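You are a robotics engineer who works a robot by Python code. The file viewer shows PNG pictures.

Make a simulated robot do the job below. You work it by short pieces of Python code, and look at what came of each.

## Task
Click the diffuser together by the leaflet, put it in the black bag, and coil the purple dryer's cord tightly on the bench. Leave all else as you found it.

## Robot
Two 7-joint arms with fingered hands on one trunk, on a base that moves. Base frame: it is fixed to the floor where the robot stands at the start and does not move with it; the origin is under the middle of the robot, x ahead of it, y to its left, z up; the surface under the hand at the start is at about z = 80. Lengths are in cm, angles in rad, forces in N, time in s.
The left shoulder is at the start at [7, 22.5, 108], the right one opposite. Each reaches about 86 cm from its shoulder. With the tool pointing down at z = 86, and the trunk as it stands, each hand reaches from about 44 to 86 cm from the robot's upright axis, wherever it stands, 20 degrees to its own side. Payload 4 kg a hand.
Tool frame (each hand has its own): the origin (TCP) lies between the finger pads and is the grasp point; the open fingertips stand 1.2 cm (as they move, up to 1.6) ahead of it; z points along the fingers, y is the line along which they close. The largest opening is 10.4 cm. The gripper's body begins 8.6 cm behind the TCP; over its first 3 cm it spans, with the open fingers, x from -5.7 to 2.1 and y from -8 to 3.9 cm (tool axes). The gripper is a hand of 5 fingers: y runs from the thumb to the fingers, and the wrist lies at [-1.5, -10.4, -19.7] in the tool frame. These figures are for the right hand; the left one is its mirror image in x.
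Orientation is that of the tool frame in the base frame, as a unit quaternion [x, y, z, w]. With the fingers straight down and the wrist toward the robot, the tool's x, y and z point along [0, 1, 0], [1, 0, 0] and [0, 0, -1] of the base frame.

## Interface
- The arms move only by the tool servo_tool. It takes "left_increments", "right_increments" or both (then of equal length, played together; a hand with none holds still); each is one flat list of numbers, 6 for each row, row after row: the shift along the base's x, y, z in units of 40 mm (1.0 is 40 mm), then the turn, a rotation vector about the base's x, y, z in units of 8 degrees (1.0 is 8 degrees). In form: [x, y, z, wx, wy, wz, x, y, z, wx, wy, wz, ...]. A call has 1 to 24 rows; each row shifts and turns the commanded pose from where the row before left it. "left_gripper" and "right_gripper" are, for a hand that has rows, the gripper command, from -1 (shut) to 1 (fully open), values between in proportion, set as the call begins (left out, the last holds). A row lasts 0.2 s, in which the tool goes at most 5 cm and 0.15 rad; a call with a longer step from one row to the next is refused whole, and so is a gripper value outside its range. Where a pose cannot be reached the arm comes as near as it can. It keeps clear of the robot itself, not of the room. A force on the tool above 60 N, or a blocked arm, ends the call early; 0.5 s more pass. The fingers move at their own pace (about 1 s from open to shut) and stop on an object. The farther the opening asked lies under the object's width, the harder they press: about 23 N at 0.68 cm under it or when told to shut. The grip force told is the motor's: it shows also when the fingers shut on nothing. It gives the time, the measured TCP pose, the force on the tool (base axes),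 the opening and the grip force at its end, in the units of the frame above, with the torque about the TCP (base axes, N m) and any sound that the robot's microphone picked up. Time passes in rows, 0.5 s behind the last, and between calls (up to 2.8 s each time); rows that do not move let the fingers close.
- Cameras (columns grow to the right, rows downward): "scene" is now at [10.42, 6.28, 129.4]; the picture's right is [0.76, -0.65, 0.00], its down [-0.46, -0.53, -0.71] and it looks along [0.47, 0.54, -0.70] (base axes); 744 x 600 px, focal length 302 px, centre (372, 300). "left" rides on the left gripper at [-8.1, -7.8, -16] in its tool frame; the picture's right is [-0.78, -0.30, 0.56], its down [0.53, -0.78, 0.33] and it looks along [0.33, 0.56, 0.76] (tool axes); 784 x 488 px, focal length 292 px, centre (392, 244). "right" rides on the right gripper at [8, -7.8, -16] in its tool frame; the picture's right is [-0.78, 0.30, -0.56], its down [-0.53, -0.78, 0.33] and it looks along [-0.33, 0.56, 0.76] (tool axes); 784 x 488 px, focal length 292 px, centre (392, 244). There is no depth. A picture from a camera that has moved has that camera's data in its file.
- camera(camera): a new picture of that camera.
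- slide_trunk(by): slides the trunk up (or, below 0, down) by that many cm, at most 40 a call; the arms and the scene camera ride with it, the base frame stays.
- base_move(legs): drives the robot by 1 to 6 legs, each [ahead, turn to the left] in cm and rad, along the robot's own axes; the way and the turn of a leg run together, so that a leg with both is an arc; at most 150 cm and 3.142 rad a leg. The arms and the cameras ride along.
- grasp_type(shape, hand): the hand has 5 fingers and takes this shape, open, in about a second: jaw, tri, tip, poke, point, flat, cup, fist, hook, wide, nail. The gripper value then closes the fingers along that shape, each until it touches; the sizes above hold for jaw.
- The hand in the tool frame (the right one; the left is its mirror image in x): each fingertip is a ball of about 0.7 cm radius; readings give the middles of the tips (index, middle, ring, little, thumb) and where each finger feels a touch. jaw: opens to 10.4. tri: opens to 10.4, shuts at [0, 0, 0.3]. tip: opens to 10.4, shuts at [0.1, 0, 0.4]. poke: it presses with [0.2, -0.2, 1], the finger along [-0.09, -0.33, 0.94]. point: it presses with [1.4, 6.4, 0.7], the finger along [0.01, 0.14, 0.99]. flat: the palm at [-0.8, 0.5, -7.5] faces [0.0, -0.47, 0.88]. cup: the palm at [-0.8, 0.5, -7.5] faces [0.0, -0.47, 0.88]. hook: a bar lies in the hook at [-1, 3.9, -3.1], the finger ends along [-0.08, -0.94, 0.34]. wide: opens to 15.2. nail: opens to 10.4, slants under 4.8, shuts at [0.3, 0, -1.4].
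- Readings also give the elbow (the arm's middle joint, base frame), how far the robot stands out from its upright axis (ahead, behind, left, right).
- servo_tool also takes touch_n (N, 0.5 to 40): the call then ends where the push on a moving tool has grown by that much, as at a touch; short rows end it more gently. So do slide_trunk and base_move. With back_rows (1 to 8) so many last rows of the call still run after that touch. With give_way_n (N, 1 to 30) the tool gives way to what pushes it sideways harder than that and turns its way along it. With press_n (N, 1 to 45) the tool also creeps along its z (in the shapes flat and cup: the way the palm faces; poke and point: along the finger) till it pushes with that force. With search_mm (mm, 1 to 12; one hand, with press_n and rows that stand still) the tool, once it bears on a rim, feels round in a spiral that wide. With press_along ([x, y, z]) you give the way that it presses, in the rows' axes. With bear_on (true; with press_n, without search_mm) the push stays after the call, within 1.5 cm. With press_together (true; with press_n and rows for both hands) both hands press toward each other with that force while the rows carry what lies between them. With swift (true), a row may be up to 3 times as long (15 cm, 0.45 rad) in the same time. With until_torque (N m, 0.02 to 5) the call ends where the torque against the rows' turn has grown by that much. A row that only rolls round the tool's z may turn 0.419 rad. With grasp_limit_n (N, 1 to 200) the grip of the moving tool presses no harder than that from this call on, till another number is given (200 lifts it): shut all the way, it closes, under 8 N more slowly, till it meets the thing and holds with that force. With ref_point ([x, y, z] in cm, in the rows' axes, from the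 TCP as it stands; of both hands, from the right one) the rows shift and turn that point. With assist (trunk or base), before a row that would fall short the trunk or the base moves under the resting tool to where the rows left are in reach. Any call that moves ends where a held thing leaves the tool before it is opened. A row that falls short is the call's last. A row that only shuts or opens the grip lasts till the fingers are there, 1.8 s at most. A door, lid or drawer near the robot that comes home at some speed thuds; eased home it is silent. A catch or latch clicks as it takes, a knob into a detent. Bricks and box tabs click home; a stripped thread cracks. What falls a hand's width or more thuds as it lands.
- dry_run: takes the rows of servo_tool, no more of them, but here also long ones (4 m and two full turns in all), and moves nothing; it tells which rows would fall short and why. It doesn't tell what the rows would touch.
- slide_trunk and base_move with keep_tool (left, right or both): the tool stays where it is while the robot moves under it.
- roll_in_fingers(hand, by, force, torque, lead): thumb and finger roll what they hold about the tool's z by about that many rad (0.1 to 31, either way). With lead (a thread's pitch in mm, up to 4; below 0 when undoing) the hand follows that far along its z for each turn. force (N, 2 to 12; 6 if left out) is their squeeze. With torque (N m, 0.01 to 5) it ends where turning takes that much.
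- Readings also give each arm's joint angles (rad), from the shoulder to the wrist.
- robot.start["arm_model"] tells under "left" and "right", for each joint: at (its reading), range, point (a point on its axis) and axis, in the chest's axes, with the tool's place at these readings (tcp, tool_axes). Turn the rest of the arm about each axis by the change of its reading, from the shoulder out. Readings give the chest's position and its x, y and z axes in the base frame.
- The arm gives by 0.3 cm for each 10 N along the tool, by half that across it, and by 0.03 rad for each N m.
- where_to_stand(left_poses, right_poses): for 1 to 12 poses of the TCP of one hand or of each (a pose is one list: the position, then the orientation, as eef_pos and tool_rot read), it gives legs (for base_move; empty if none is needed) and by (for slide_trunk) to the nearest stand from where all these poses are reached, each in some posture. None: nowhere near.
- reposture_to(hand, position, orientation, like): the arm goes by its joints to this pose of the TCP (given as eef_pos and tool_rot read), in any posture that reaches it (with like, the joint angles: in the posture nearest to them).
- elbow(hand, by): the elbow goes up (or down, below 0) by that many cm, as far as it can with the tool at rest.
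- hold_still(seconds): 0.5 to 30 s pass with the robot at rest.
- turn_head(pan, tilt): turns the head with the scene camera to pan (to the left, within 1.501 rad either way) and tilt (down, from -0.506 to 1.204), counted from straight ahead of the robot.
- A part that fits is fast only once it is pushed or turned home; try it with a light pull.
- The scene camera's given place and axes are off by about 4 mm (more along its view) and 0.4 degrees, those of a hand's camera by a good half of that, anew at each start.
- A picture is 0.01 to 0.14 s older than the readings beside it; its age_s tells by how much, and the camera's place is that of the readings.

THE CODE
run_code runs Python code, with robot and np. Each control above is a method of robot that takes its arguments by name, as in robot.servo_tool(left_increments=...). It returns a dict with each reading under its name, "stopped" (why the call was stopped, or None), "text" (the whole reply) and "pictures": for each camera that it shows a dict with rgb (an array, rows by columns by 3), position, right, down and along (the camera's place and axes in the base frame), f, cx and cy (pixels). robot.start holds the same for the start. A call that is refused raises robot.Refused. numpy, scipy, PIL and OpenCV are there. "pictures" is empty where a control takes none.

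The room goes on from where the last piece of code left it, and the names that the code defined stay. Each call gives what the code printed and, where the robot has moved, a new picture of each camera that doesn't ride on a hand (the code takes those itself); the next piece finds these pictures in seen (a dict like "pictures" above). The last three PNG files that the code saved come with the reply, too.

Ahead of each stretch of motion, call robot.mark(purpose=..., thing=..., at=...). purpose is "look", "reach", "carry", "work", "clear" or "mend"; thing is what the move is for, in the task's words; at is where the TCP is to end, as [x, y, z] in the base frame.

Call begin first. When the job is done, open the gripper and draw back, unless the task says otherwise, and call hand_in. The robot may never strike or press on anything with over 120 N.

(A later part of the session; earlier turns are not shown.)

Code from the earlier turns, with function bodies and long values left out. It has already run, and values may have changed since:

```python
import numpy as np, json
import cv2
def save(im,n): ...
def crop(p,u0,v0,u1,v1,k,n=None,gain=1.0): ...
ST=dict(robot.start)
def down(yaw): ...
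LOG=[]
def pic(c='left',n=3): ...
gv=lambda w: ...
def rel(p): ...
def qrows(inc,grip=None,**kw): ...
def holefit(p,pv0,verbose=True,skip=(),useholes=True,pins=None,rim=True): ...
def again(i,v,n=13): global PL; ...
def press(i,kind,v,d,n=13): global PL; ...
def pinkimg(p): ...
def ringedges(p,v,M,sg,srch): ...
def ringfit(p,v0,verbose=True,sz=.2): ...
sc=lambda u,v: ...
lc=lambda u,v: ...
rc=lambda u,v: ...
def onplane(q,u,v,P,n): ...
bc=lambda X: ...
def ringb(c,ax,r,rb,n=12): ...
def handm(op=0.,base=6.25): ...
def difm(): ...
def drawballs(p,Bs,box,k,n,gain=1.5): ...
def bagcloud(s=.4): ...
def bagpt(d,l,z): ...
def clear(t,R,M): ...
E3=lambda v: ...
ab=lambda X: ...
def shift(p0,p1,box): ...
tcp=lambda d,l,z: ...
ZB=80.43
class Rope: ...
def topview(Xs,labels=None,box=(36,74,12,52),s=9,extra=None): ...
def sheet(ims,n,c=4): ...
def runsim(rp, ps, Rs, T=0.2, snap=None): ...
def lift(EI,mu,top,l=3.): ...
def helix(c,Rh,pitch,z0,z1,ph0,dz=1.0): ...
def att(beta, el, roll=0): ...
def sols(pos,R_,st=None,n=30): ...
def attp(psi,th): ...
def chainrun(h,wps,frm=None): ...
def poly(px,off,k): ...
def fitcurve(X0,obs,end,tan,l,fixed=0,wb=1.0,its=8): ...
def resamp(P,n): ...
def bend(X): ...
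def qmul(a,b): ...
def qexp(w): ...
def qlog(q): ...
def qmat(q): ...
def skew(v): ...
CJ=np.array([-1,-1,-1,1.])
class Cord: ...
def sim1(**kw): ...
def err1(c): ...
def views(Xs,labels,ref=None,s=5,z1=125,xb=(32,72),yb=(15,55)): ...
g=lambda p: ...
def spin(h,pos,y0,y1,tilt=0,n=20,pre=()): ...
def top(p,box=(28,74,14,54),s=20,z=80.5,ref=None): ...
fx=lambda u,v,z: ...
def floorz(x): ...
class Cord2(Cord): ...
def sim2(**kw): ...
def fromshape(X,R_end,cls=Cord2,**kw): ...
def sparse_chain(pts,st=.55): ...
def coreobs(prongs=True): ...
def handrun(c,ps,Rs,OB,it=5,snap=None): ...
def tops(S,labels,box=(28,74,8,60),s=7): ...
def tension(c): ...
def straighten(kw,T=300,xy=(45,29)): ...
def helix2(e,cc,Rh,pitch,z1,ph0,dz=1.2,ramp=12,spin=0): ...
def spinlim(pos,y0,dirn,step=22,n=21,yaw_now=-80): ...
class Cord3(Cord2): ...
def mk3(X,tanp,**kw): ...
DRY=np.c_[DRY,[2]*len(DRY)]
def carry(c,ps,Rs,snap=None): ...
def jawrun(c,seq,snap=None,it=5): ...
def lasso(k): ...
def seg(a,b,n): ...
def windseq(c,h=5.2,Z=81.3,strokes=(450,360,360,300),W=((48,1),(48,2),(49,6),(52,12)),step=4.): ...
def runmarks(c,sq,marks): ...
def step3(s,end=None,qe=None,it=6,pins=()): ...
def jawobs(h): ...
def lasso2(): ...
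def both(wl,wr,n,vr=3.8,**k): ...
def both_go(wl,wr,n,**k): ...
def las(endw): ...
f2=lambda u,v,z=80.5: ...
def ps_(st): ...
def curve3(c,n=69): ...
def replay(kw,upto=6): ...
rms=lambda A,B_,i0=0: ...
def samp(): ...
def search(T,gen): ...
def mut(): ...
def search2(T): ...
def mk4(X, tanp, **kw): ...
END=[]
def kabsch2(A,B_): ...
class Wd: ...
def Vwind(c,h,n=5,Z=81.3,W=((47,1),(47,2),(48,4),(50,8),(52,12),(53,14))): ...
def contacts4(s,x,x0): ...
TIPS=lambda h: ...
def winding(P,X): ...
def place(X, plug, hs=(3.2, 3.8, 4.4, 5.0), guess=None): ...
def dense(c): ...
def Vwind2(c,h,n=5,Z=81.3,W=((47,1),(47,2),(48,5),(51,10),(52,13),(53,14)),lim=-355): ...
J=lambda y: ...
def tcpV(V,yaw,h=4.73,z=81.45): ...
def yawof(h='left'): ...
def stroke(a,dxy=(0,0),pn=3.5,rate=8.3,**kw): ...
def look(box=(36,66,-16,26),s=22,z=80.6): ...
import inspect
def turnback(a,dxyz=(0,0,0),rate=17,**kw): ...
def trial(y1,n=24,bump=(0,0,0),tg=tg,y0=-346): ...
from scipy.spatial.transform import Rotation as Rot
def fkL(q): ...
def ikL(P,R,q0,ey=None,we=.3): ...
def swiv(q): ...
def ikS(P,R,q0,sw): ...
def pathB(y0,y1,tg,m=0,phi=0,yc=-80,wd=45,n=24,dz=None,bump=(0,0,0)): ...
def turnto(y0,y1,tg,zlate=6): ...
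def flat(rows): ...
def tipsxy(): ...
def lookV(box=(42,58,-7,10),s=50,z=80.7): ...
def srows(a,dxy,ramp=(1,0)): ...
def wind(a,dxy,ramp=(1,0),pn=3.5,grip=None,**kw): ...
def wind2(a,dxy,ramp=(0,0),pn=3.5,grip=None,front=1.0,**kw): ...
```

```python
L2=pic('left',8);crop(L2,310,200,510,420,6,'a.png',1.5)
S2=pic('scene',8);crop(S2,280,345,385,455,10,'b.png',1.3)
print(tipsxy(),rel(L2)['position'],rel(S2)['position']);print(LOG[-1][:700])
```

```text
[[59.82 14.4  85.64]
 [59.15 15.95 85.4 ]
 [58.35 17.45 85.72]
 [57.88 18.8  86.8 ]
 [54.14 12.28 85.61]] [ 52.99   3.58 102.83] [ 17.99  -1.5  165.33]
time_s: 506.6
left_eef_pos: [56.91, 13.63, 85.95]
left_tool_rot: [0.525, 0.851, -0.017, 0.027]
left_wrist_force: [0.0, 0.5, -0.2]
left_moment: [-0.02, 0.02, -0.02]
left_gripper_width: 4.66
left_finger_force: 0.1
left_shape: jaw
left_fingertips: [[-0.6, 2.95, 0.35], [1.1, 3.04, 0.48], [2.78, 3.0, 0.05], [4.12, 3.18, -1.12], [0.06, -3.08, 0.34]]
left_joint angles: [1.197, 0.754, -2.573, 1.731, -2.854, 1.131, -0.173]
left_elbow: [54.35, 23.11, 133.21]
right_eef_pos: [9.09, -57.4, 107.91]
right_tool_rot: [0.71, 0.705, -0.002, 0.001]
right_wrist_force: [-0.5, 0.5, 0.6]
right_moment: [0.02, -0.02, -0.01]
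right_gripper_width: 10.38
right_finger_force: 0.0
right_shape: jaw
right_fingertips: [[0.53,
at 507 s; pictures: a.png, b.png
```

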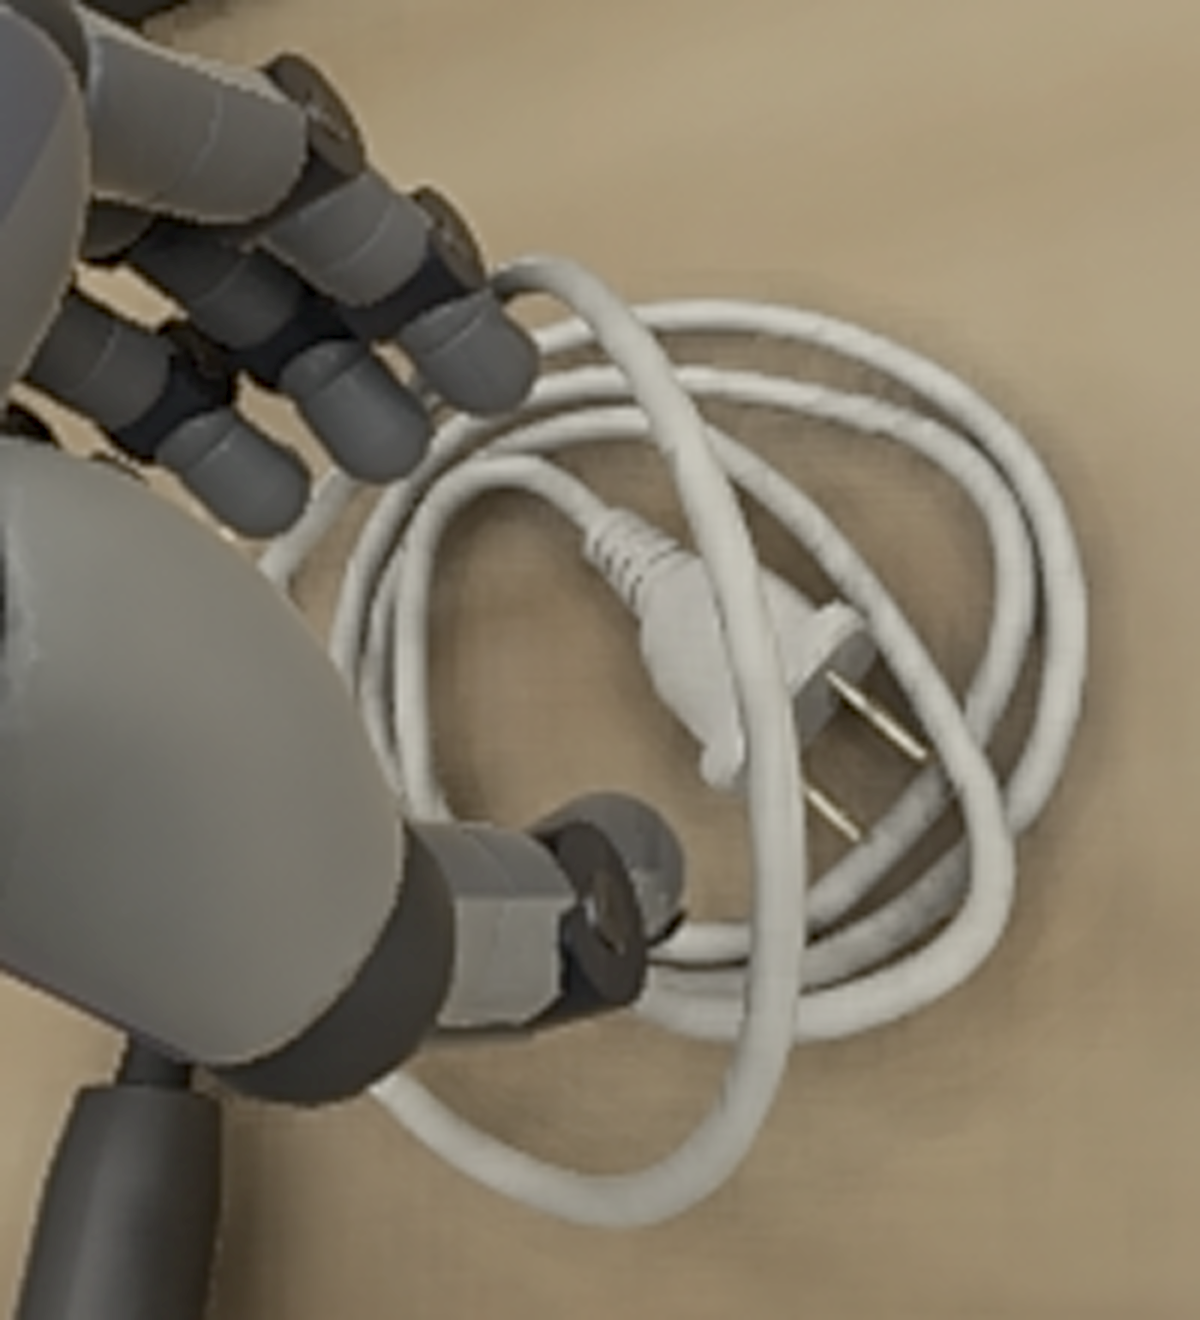

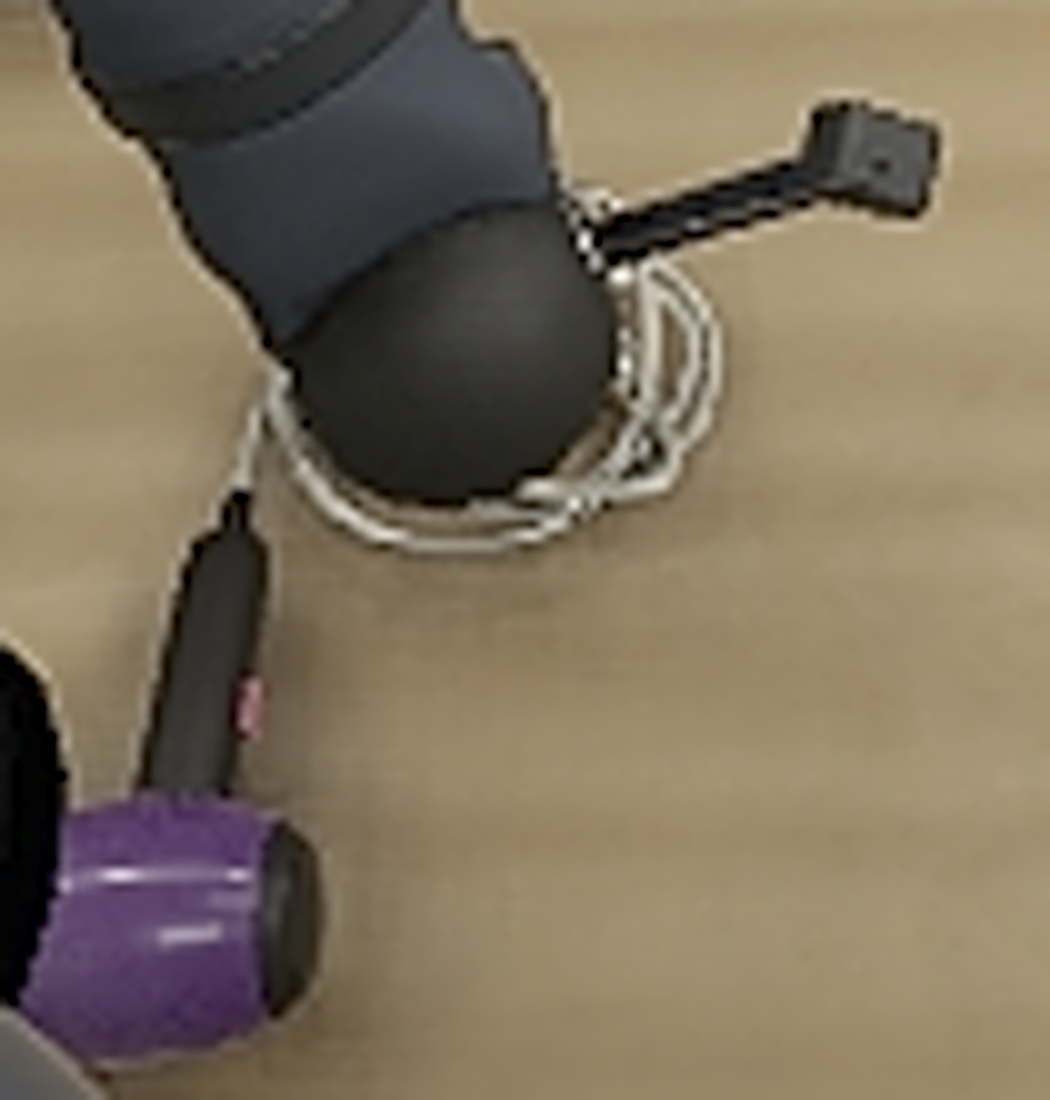

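```python
robot.mark(purpose='mend',thing="purple dryer's cord",at=[56.3,13.7,83.2])
r=qrows([[0,.1,-.5],[0,.1,-.8],[0,.1,-.8],[0,.05,-.5],[0,0,-.2]],touch_n=3)
L2=pic('left',4);crop(L2,290,190,510,430,5,'c.png',1.3)
r=qrows([[-.2,-.1,0],[-.25,-.1,0],[-.2,-.1,0],[0,0,0]],grip=gv(1.6))
L2=pic('left',4);crop(L2,290,190,510,430,5,'a.png',1.3)
print(tipsxy())
```

```text
t=508.4 pos=[57.16, 14.21, 82.95] F=[-0.3, -0.2, 0.0] w=4.67 gf=0.0 []
t=509.8 pos=[56.35, 13.81, 83.09] F=[-0.2, 0.5, 0.4] w=1.49 gf=0.1 []
[[57.96 13.87 82.74]
 [57.17 15.45 82.57]
 [56.39 16.99 82.98]
 [55.9  18.48 84.  ]
 [55.   13.16 82.78]]
at 510 s; pictures: scene, c.png, a.png
```

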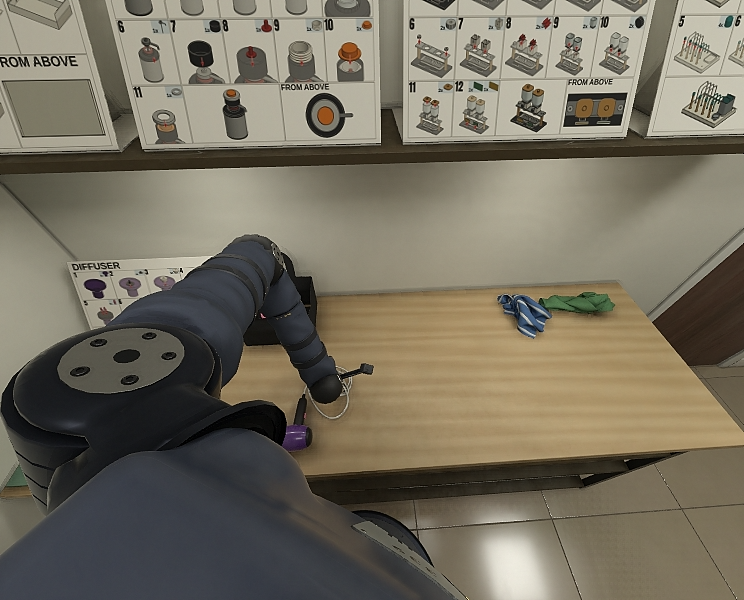

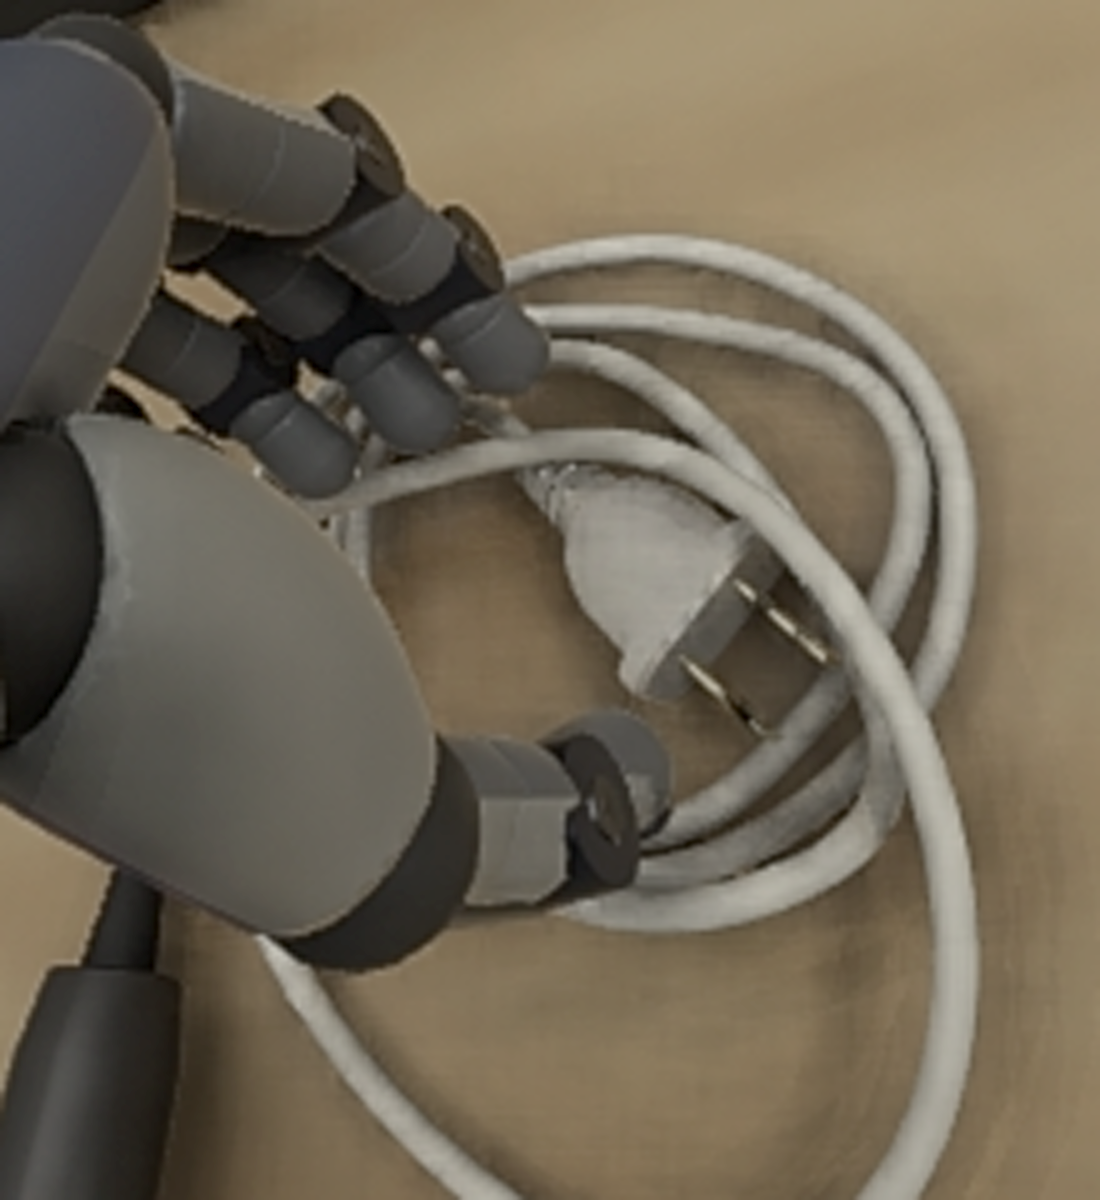

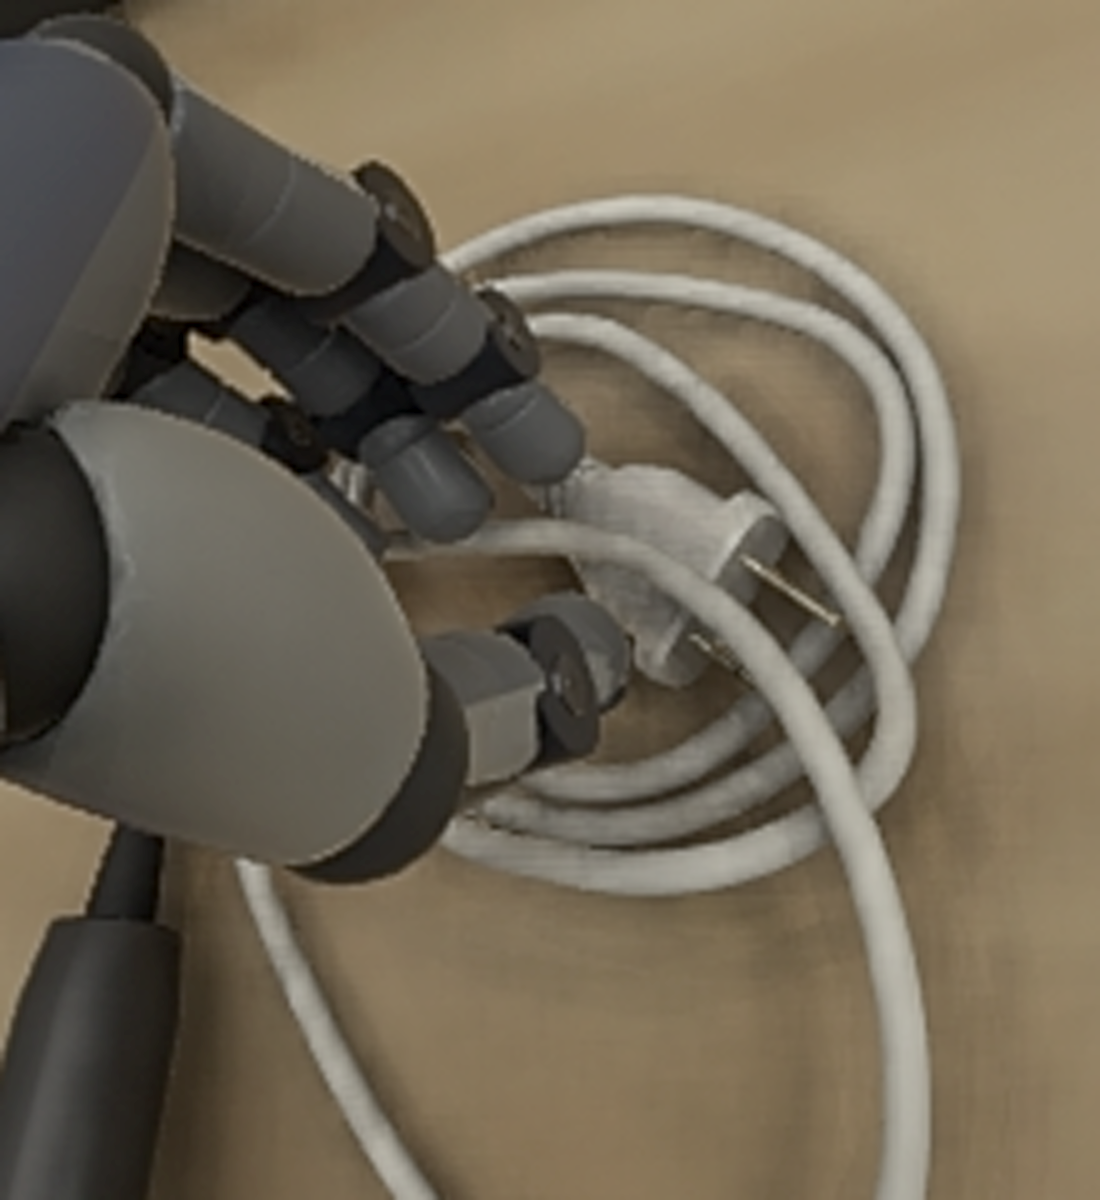

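```python
L,S=look(box=(42,68,2,28),s=32)
crop(L,260,190,520,488,4,'a.png',1.3)
print(LOG[-1][:420])
```

```text
time_s: 509.8
left_eef_pos: [56.35, 13.81, 83.09]
left_tool_rot: [0.525, 0.851, -0.016, 0.024]
left_wrist_force: [-0.2, 0.5, 0.4]
left_moment: [0.02, 0.01, 0.0]
left_gripper_width: 1.49
left_finger_force: 0.1
left_shape: jaw
left_fingertips: [[-0.65, 1.47, 0.39], [1.12, 1.47, 0.45], [2.83, 1.46, -0.06], [4.32, 1.69, -1.16], [0.04, -1.5, 0.31]]
left_joint angles: [1.112, 0.709, -2.548, 1.635, -2.868, 1.105, -0.143]
le
at 510 s; pictures: b.png, a.png
```

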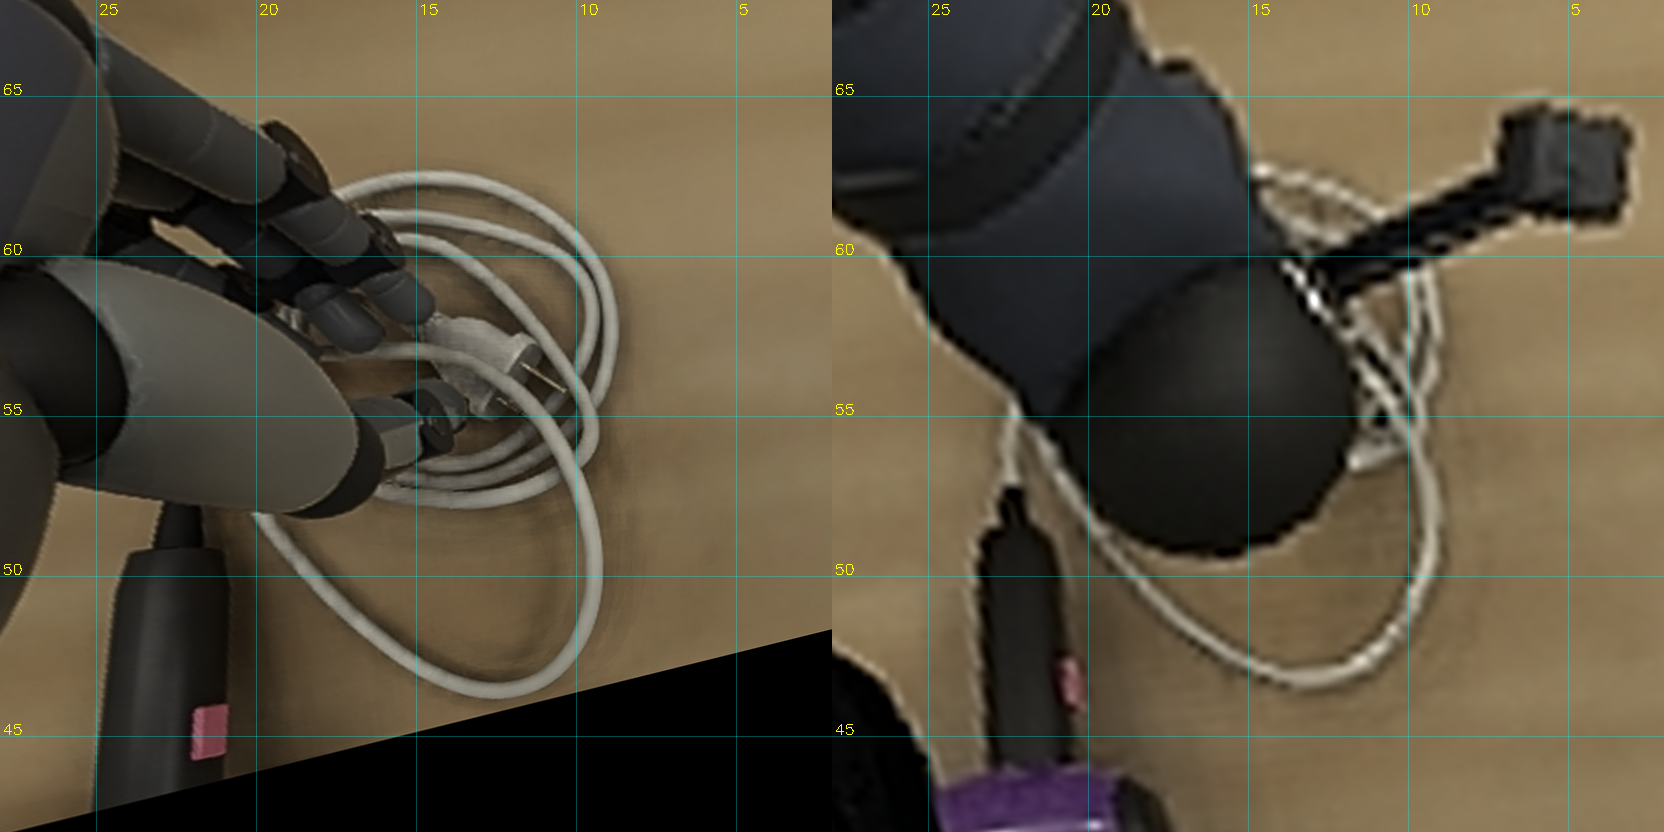

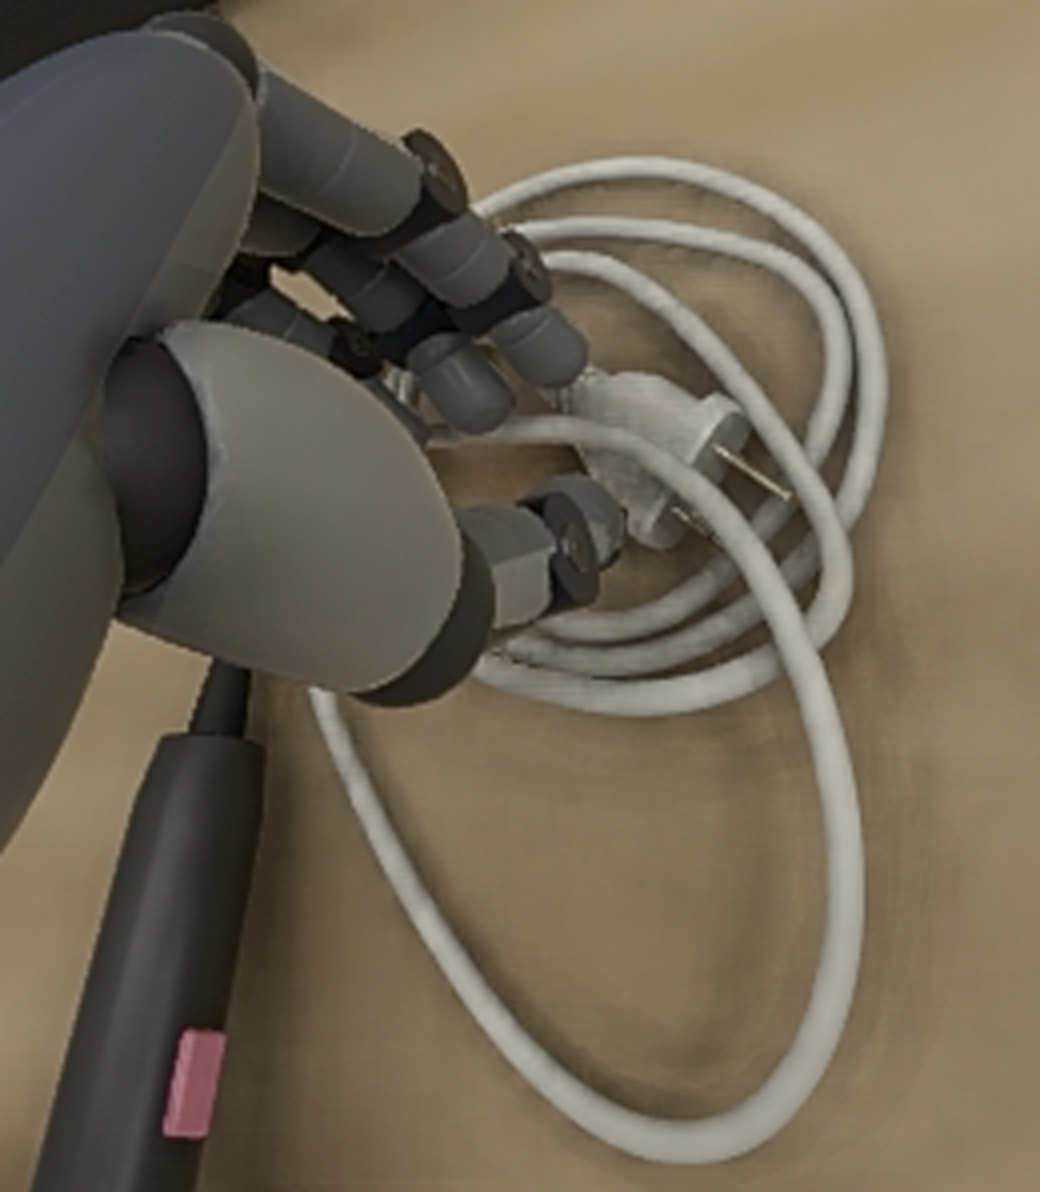

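```python
import time
import copy
print(DRY)
def drawS(S,lb,box=(40,70,-2,30),s=14,name='m.png',cols=4):
    x0,x1,y0,y1=box;ims=[]
    from scipy.interpolate import CubicSpline
    for (X,O),l in zip(S,lb):
        im=np.full((int((x1-x0)*s),int((y1-y0)*s),3),235,np.uint8);f=lambda P:(int((y1-P[1])*s),int((x1-P[0])*s))
        for g in range(-100,100,5):
            cv2.line(im,f((g,y0)),f((g,y1)),(205,205,205),1);cv2.line(im,f((x0,g)),f((x1,g)),(205,205,205),1)
        for D_ in DRY: cv2.circle(im,f(D_),int(D_[3]*s),(190,170,200),-1)
        C=CubicSpline(np.arange(len(X)-2),X[:-2])(np.linspace(0,len(X)-3,500))
        for i in np.argsort(C[:-1,2]):
            z=np.clip((C[i,2]-80.4)/2.5,0,1);cv2.line(im,f(C[i]),f(C[i+1]),(int(255*z),60,int(255*(1-z))),3)
        cv2.line(im,f(X[-3]),f(X[-1]),(0,0,0),7)
        if O is not None:
            for P in O:
                if P[2]<83.3: cv2.circle(im,f(P),int(.7*s),(0,150,0),1)
        cv2.putText(im,l,(3,14),0,.45,(0,0,0),1);ims.append(im)
    while len(ims)%cols: ims.append(ims[0]*0+255)
    save(np.vstack([np.hstack(ims[i:i+cols]) for i in range(0,len(ims),cols)]),name)
def replay(c):
    c.selfc=True;c.obs=None
    for k in range(10): c.step(None,None,5)
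    w=Wd(c);Z=81.3
    H=(4.75,4.75,4.0,3.1);Wp=[[(47.5,1.3)],[(47.5,1.3),(47.8,1.5)],[(47.4,2.7),(51.4,4.5)],[(55.4,8.2),(57,14)]];lim=(-346,-346,-345,-333)
    for k in range(4):
        h=H[k]
        if k==0:
            e=c.x[-3];ax=c.x[-3]-c.x[-1];ax[2]=0;ax/=np.linalg.norm(ax);yaw=np.degrees(np.arctan2(ax[1],ax[0]));p0=(e+1.0*ax-down(yaw).apply([.28,h,0]))[:2];h0=h
        else: _,p0,yaw,h0,*inf=place(*dense(c),hs=[x for x in(2.8,3.1,3.5,4.0,4.4) if x<=h])
        yaw=(yaw+218)%360-218;p0=np.r_[p0,Z];w.at(p0+[0,0,3],yaw,h0);w.to(p0,n=12);w.to(p0-down(yaw).apply([0,h-h0,0]),h=h,n=int(1+8*(h-h0)))
        a=(yaw-lim[k])/len(Wp[k])
        for P in Wp[k]: w.to([*P,Z],w.cur[1]-a,n=int(a/3.5))
        w.snap(f'{k} {yaw:.0f}')
        if k<3: w.to(w.cur[0]+[0,0,4],n=14);w.to(n=10)
    return w
t0=time.time();RW=[replay(copy.deepcopy(e)) for e in END];print(time.time()-t0)
drawS(RW[0].S+RW[1].S,RW[0].lb+RW[1].lb)
```

```text
[[52.2  22.95 80.8   0.45  2.  ]
 [51.35 22.82 81.1   0.8   2.  ]
 [50.5  22.7  81.4   1.15  2.  ]
 [49.67 22.58 81.51  1.17  2.  ]
 [48.83 22.46 81.62  1.19  2.  ]
 [48.   22.33 81.73  1.22  2.  ]
 [47.17 22.21 81.84  1.24  2.  ]
 [46.33 22.09 81.96  1.26  2.  ]
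 [45.5  21.97 82.07  1.28  2.  ]
 [44.67 21.84 82.18  1.31  2.  ]
 [43.83 21.72 82.29  1.33  2.  ]
 [43.   21.6  82.4   1.35  2.  ]
 [39.   19.2  83.2   3.    2.  ]
 [38.9  21.1  83.15  2.95  2.  ]
 [38.8  23.   83.1   2.9   2.  ]
 [38.53 24.5  82.93  2.6   2.  ]
 [38.27 26.   82.77  2.3   2.  ]
 [38.   27.5  82.6   2.    2.  ]]
33.75475001335144
at 510 s; pictures: m.png
```

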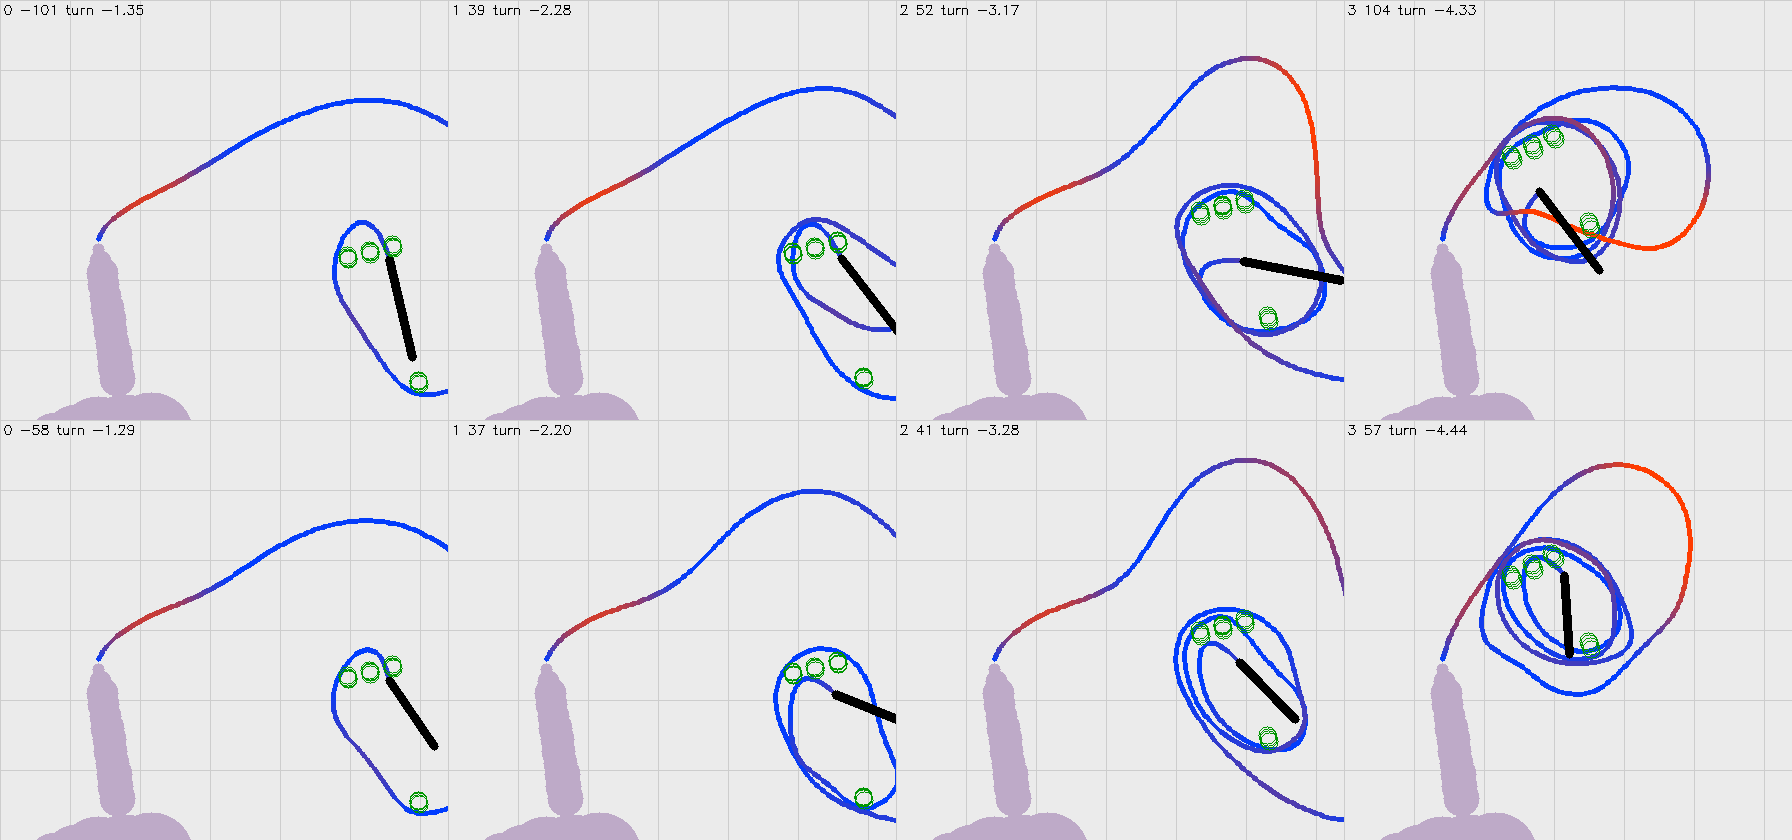

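```python
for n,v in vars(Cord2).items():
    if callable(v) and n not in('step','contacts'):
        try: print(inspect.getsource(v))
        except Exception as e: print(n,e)
c=END[1];print({k:(v if np.ndim(v)==0 else np.shape(v)) for k,v in vars(c).items() if k not in('ca',)});print({k:v for k,v in vars(Cord3).items() if not callable(v)})
print(c.w[-4:],c.rad[-4:],c.zoff[-4:],c.x[:3])
Lz=pic('left',6);Sz=pic('scene',8)
save(np.hstack([top(Lz,(44,65,6,26),45,80.6),top(Sz,(44,65,6,26),45,80.6)]),'b.png')
```

```text
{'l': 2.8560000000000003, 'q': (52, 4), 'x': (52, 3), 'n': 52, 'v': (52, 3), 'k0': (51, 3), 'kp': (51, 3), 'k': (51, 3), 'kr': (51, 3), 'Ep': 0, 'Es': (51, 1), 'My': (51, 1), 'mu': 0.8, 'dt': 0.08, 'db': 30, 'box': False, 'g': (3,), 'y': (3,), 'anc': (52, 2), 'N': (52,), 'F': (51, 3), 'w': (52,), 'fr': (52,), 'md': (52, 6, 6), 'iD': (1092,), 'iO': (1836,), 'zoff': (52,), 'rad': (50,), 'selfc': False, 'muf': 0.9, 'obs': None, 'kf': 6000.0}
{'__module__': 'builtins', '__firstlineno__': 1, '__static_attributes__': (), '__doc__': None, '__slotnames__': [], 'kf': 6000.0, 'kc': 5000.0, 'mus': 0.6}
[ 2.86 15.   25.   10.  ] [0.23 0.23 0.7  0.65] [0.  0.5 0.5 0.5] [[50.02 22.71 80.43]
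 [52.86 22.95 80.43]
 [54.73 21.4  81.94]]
at 510 s; pictures: b.png
```

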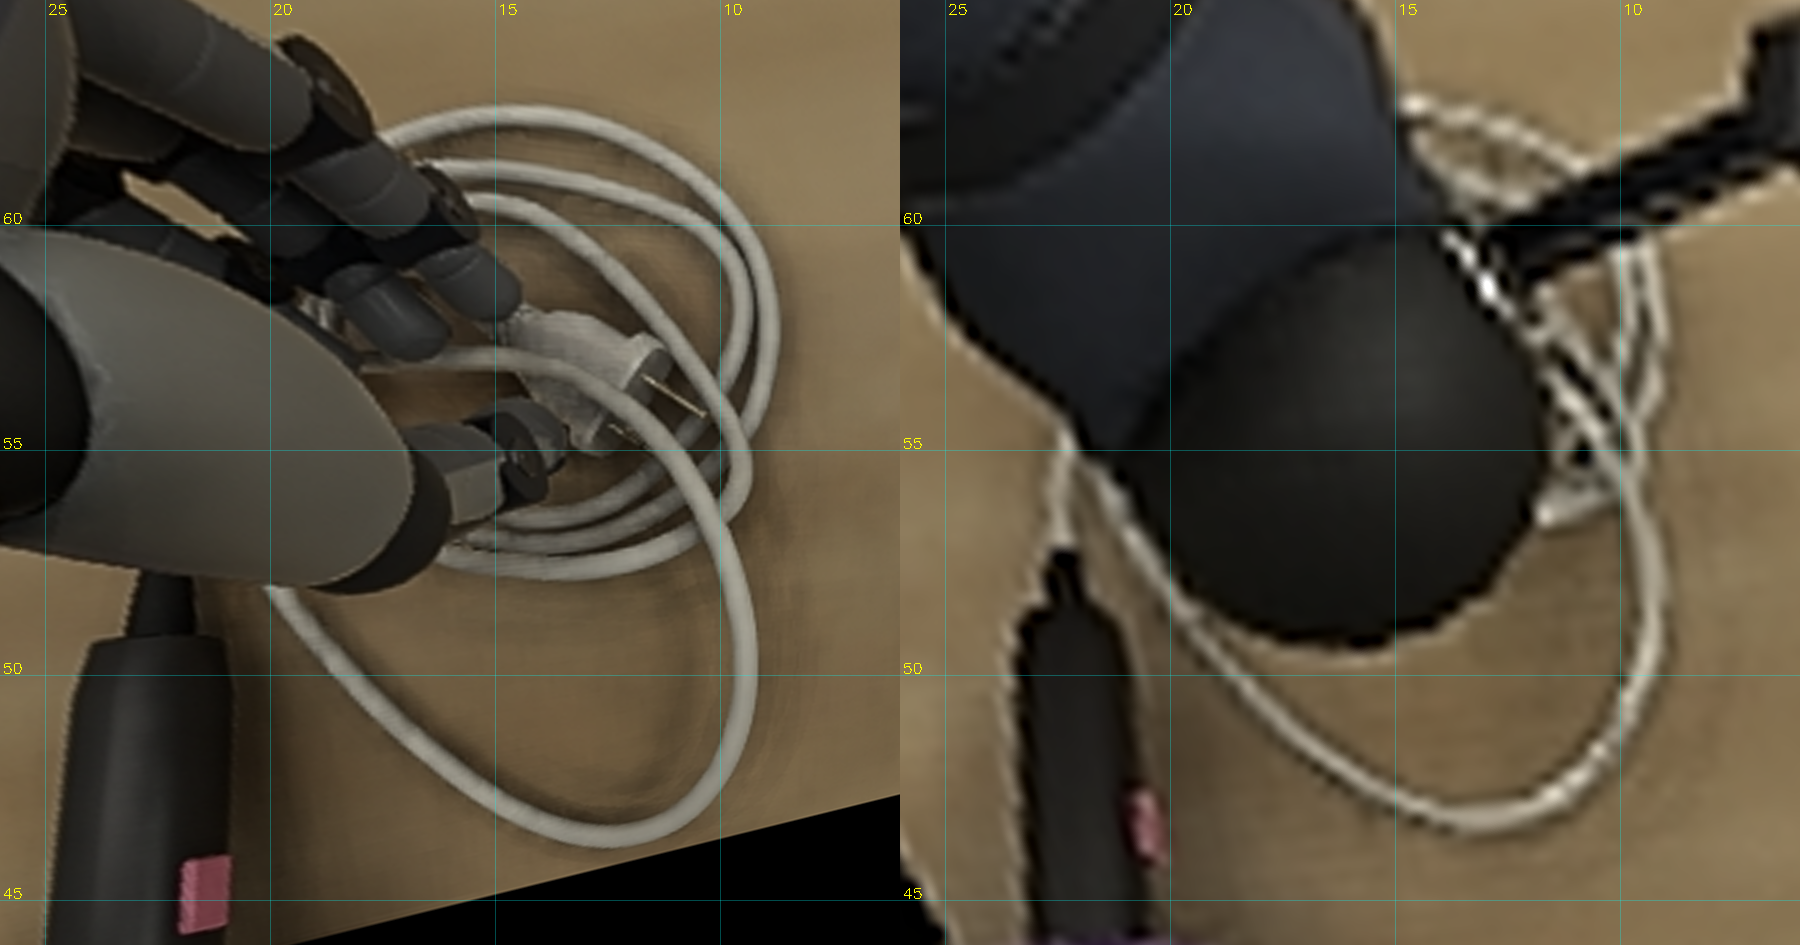

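```python
src=inspect.getsource(Cord3.step).replace("def step3(","def step4(").replace("        cs=s.contacts(x,x0) if","        for j,pp in pins: D[j,:3,:3]+=3e3*I3;g[j,:3]+=3e3*(x[j]-pp)\n        cs=s.contacts(x,x0) if")
exec(src,globals())
TR=np.array([(52.8,22.4,80.45),(55.3,22.1,80.7),(56.7,20.9,81.1),(56.9,18.5,81.5),(56.7,15.6,81.9),(56.3,12.8,82.1),(54.8,10.6,81.9),(52.5,9.5,81.5),(49.8,9.2,81.1),(47.4,10.3,80.8),(46.6,12.8,80.55),(47.5,15.6,80.45),(49.6,18.3,80.45),(52.2,20.2,80.45),(55.2,21.3,80.45),(58.3,20.7,80.45),(61,18.4,80.45),(62.4,14.6,80.45),(61.4,11,80.45),(58.3,8.8,80.45),(55.3,9.5,80.45),(53.1,12.6,80.45),(52.8,15.8,80.45),(54.5,18.9,80.45),(57.5,19.9,80.45),(60.3,18.2,80.45),(61.3,15.3,80.45),(60.6,11.8,80.45),(58.4,9.6,80.45),(55.6,10.4,80.45),(53.8,13,80.45),(53.6,15.9,80.45),(55,18.3,80.45),(57.6,19.1,80.45),(59.7,17.7,80.45),(60.6,15.3,80.45),(58.8,12.3,80.7),(56,10,81.0),(53.8,9.8,81.1),(52.5,12.4,81.1),(52.8,15.5,81.0),(54.8,18.0,80.95),(57.5,18.4,80.7),(59.4,17.2,80.6),(59.0,15.3,80.9)])
from scipy.interpolate import CubicSpline
def fromtrace(base,TR,pdir,m0=0.):
    c=copy.deepcopy(base);C=CubicSpline(np.r_[0,np.cumsum(np.linalg.norm(np.diff(TR,axis=0),axis=1))],TR);P=C(np.linspace(0,C.x[-1],1500));P[:,2]=np.maximum(P[:,2],ZB)
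    X=resamp(P,c.n-3);l=np.linalg.norm(np.diff(X,axis=0),axis=1).mean();c.l=l;pd=np.r_[pdir,0]/np.linalg.norm(pdir)
    x=np.vstack([X[0]-np.array([l,-.05*l,0]),X,X[-1]+pd*l,X[-1]+2*pd*l]);T=np.diff(x,axis=0);T/=np.linalg.norm(T,axis=1)[:,None];T=np.vstack([T,T[-1]])
    an=np.unwrap(np.arctan2(T[:,1],T[:,0]));el=np.arcsin(T[:,2]);c.q=qmul(qexp(np.c_[0*an,0*an,an]),qexp(np.c_[0*an,-el,0*an]))
    c.x=x;c.v=x*0;c.k=qlog(qmul(c.q[:-1]*CJ,c.q[1:]));c.kp=c.k.copy();c.kp[:-3,2]+=m0*l/c.Es[:-3,0];c.kr=c.k*0;c.anc=x[:,:2].copy();c.N=c.w.copy();c.F=c.F*0;c.ca={};c.selfc=True;c.obs=(DRY+[0,-.6,0,0,0],np.zeros((len(DRY),3)))
    return c
def settle(c,n=25):
    for i in range(n): step4(c,None,None,5)
def ext(c):
    P=c.x[1:-1,:2].astype(np.float32);(cx,cy),r=cv2.minEnclosingCircle(P[3:]);return f'D{2*r:.1f} all{2*cv2.minEnclosingCircle(P)[1]:.1f} z{c.x[1:,2].max()-80.2:.1f}'
C0=[]
for m0,mus in ((40,.6),(90,1.0)):
    c=fromtrace(END[1],TR,(-.7,-.7),m0);c.mus=mus;c.mu=1.0;settle(c,30);C0.append(c);print(c.l,ext(c))
def swing(c,js,ang,back=0,lift=1.5,hinge=(56,21),zend=None,n=30):
    c=copy.deepcopy(c);P0=c.x[js].copy();H=np.r_[hinge,0];S_=[]
    def pos(a,dz): return H+Rot.from_euler('z',a,degrees=True).apply(P0-H)+[0,0,dz]
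    ze=(zend-P0[:,2].mean()) if zend else 0
    path=[(0,0),(ang*.25,lift),(ang*.85,lift),(ang,lift if back else ze)]+([(ang-back,ze)] if back else [])
    for (a0,z0),(a1,z1) in zip(path,path[1:]):
        m=int(max(abs(a1-a0)/1.5,abs(z1-z0)/.15,2))
        for i in range(1,m+1): step4(c,None,None,5,pins=list(zip(js,pos(a0+(a1-a0)*i/m,z0+(z1-z0)*i/m))))
    S_.append((c.x[1:].copy(),None));settle(c,30);S_.append((c.x[1:].copy(),None));return c,S_
SS=[];LB=[]
for c in C0:
    SS.append((c.x[1:].copy(),None));LB.append(ext(c));j=int(np.argmin(np.linalg.norm(c.x[:20,:2]-[47.5,10.5],axis=1)));print(j,c.x[j])
    for ang,back in ((45,0),(60,0),(80,25)):
        c2,S_=swing(c,[j],ang,back,zend=80.8);SS.append(S_[1]);LB.append(f'tip {ang} {back} '+ext(c2))
    for ang,back in ((40,0),(55,0),(70,0),(80,30)):
        c2,S_=swing(c,[5,6],ang,back,lift=.6,zend=81.0);SS.append(S_[1]);LB.append(f'lead {ang} {back} '+ext(c2))
drawS(SS,LB,box=(44,68,2,28),s=15)
```

```text
2.747215522260948 D15.9 all16.1 z1.6
2.747215522260948 D15.9 all16.1 z1.6
9 [48.4   9.63 80.58]
9 [48.4   9.63 80.61]
at 510 s; pictures: m.png
```

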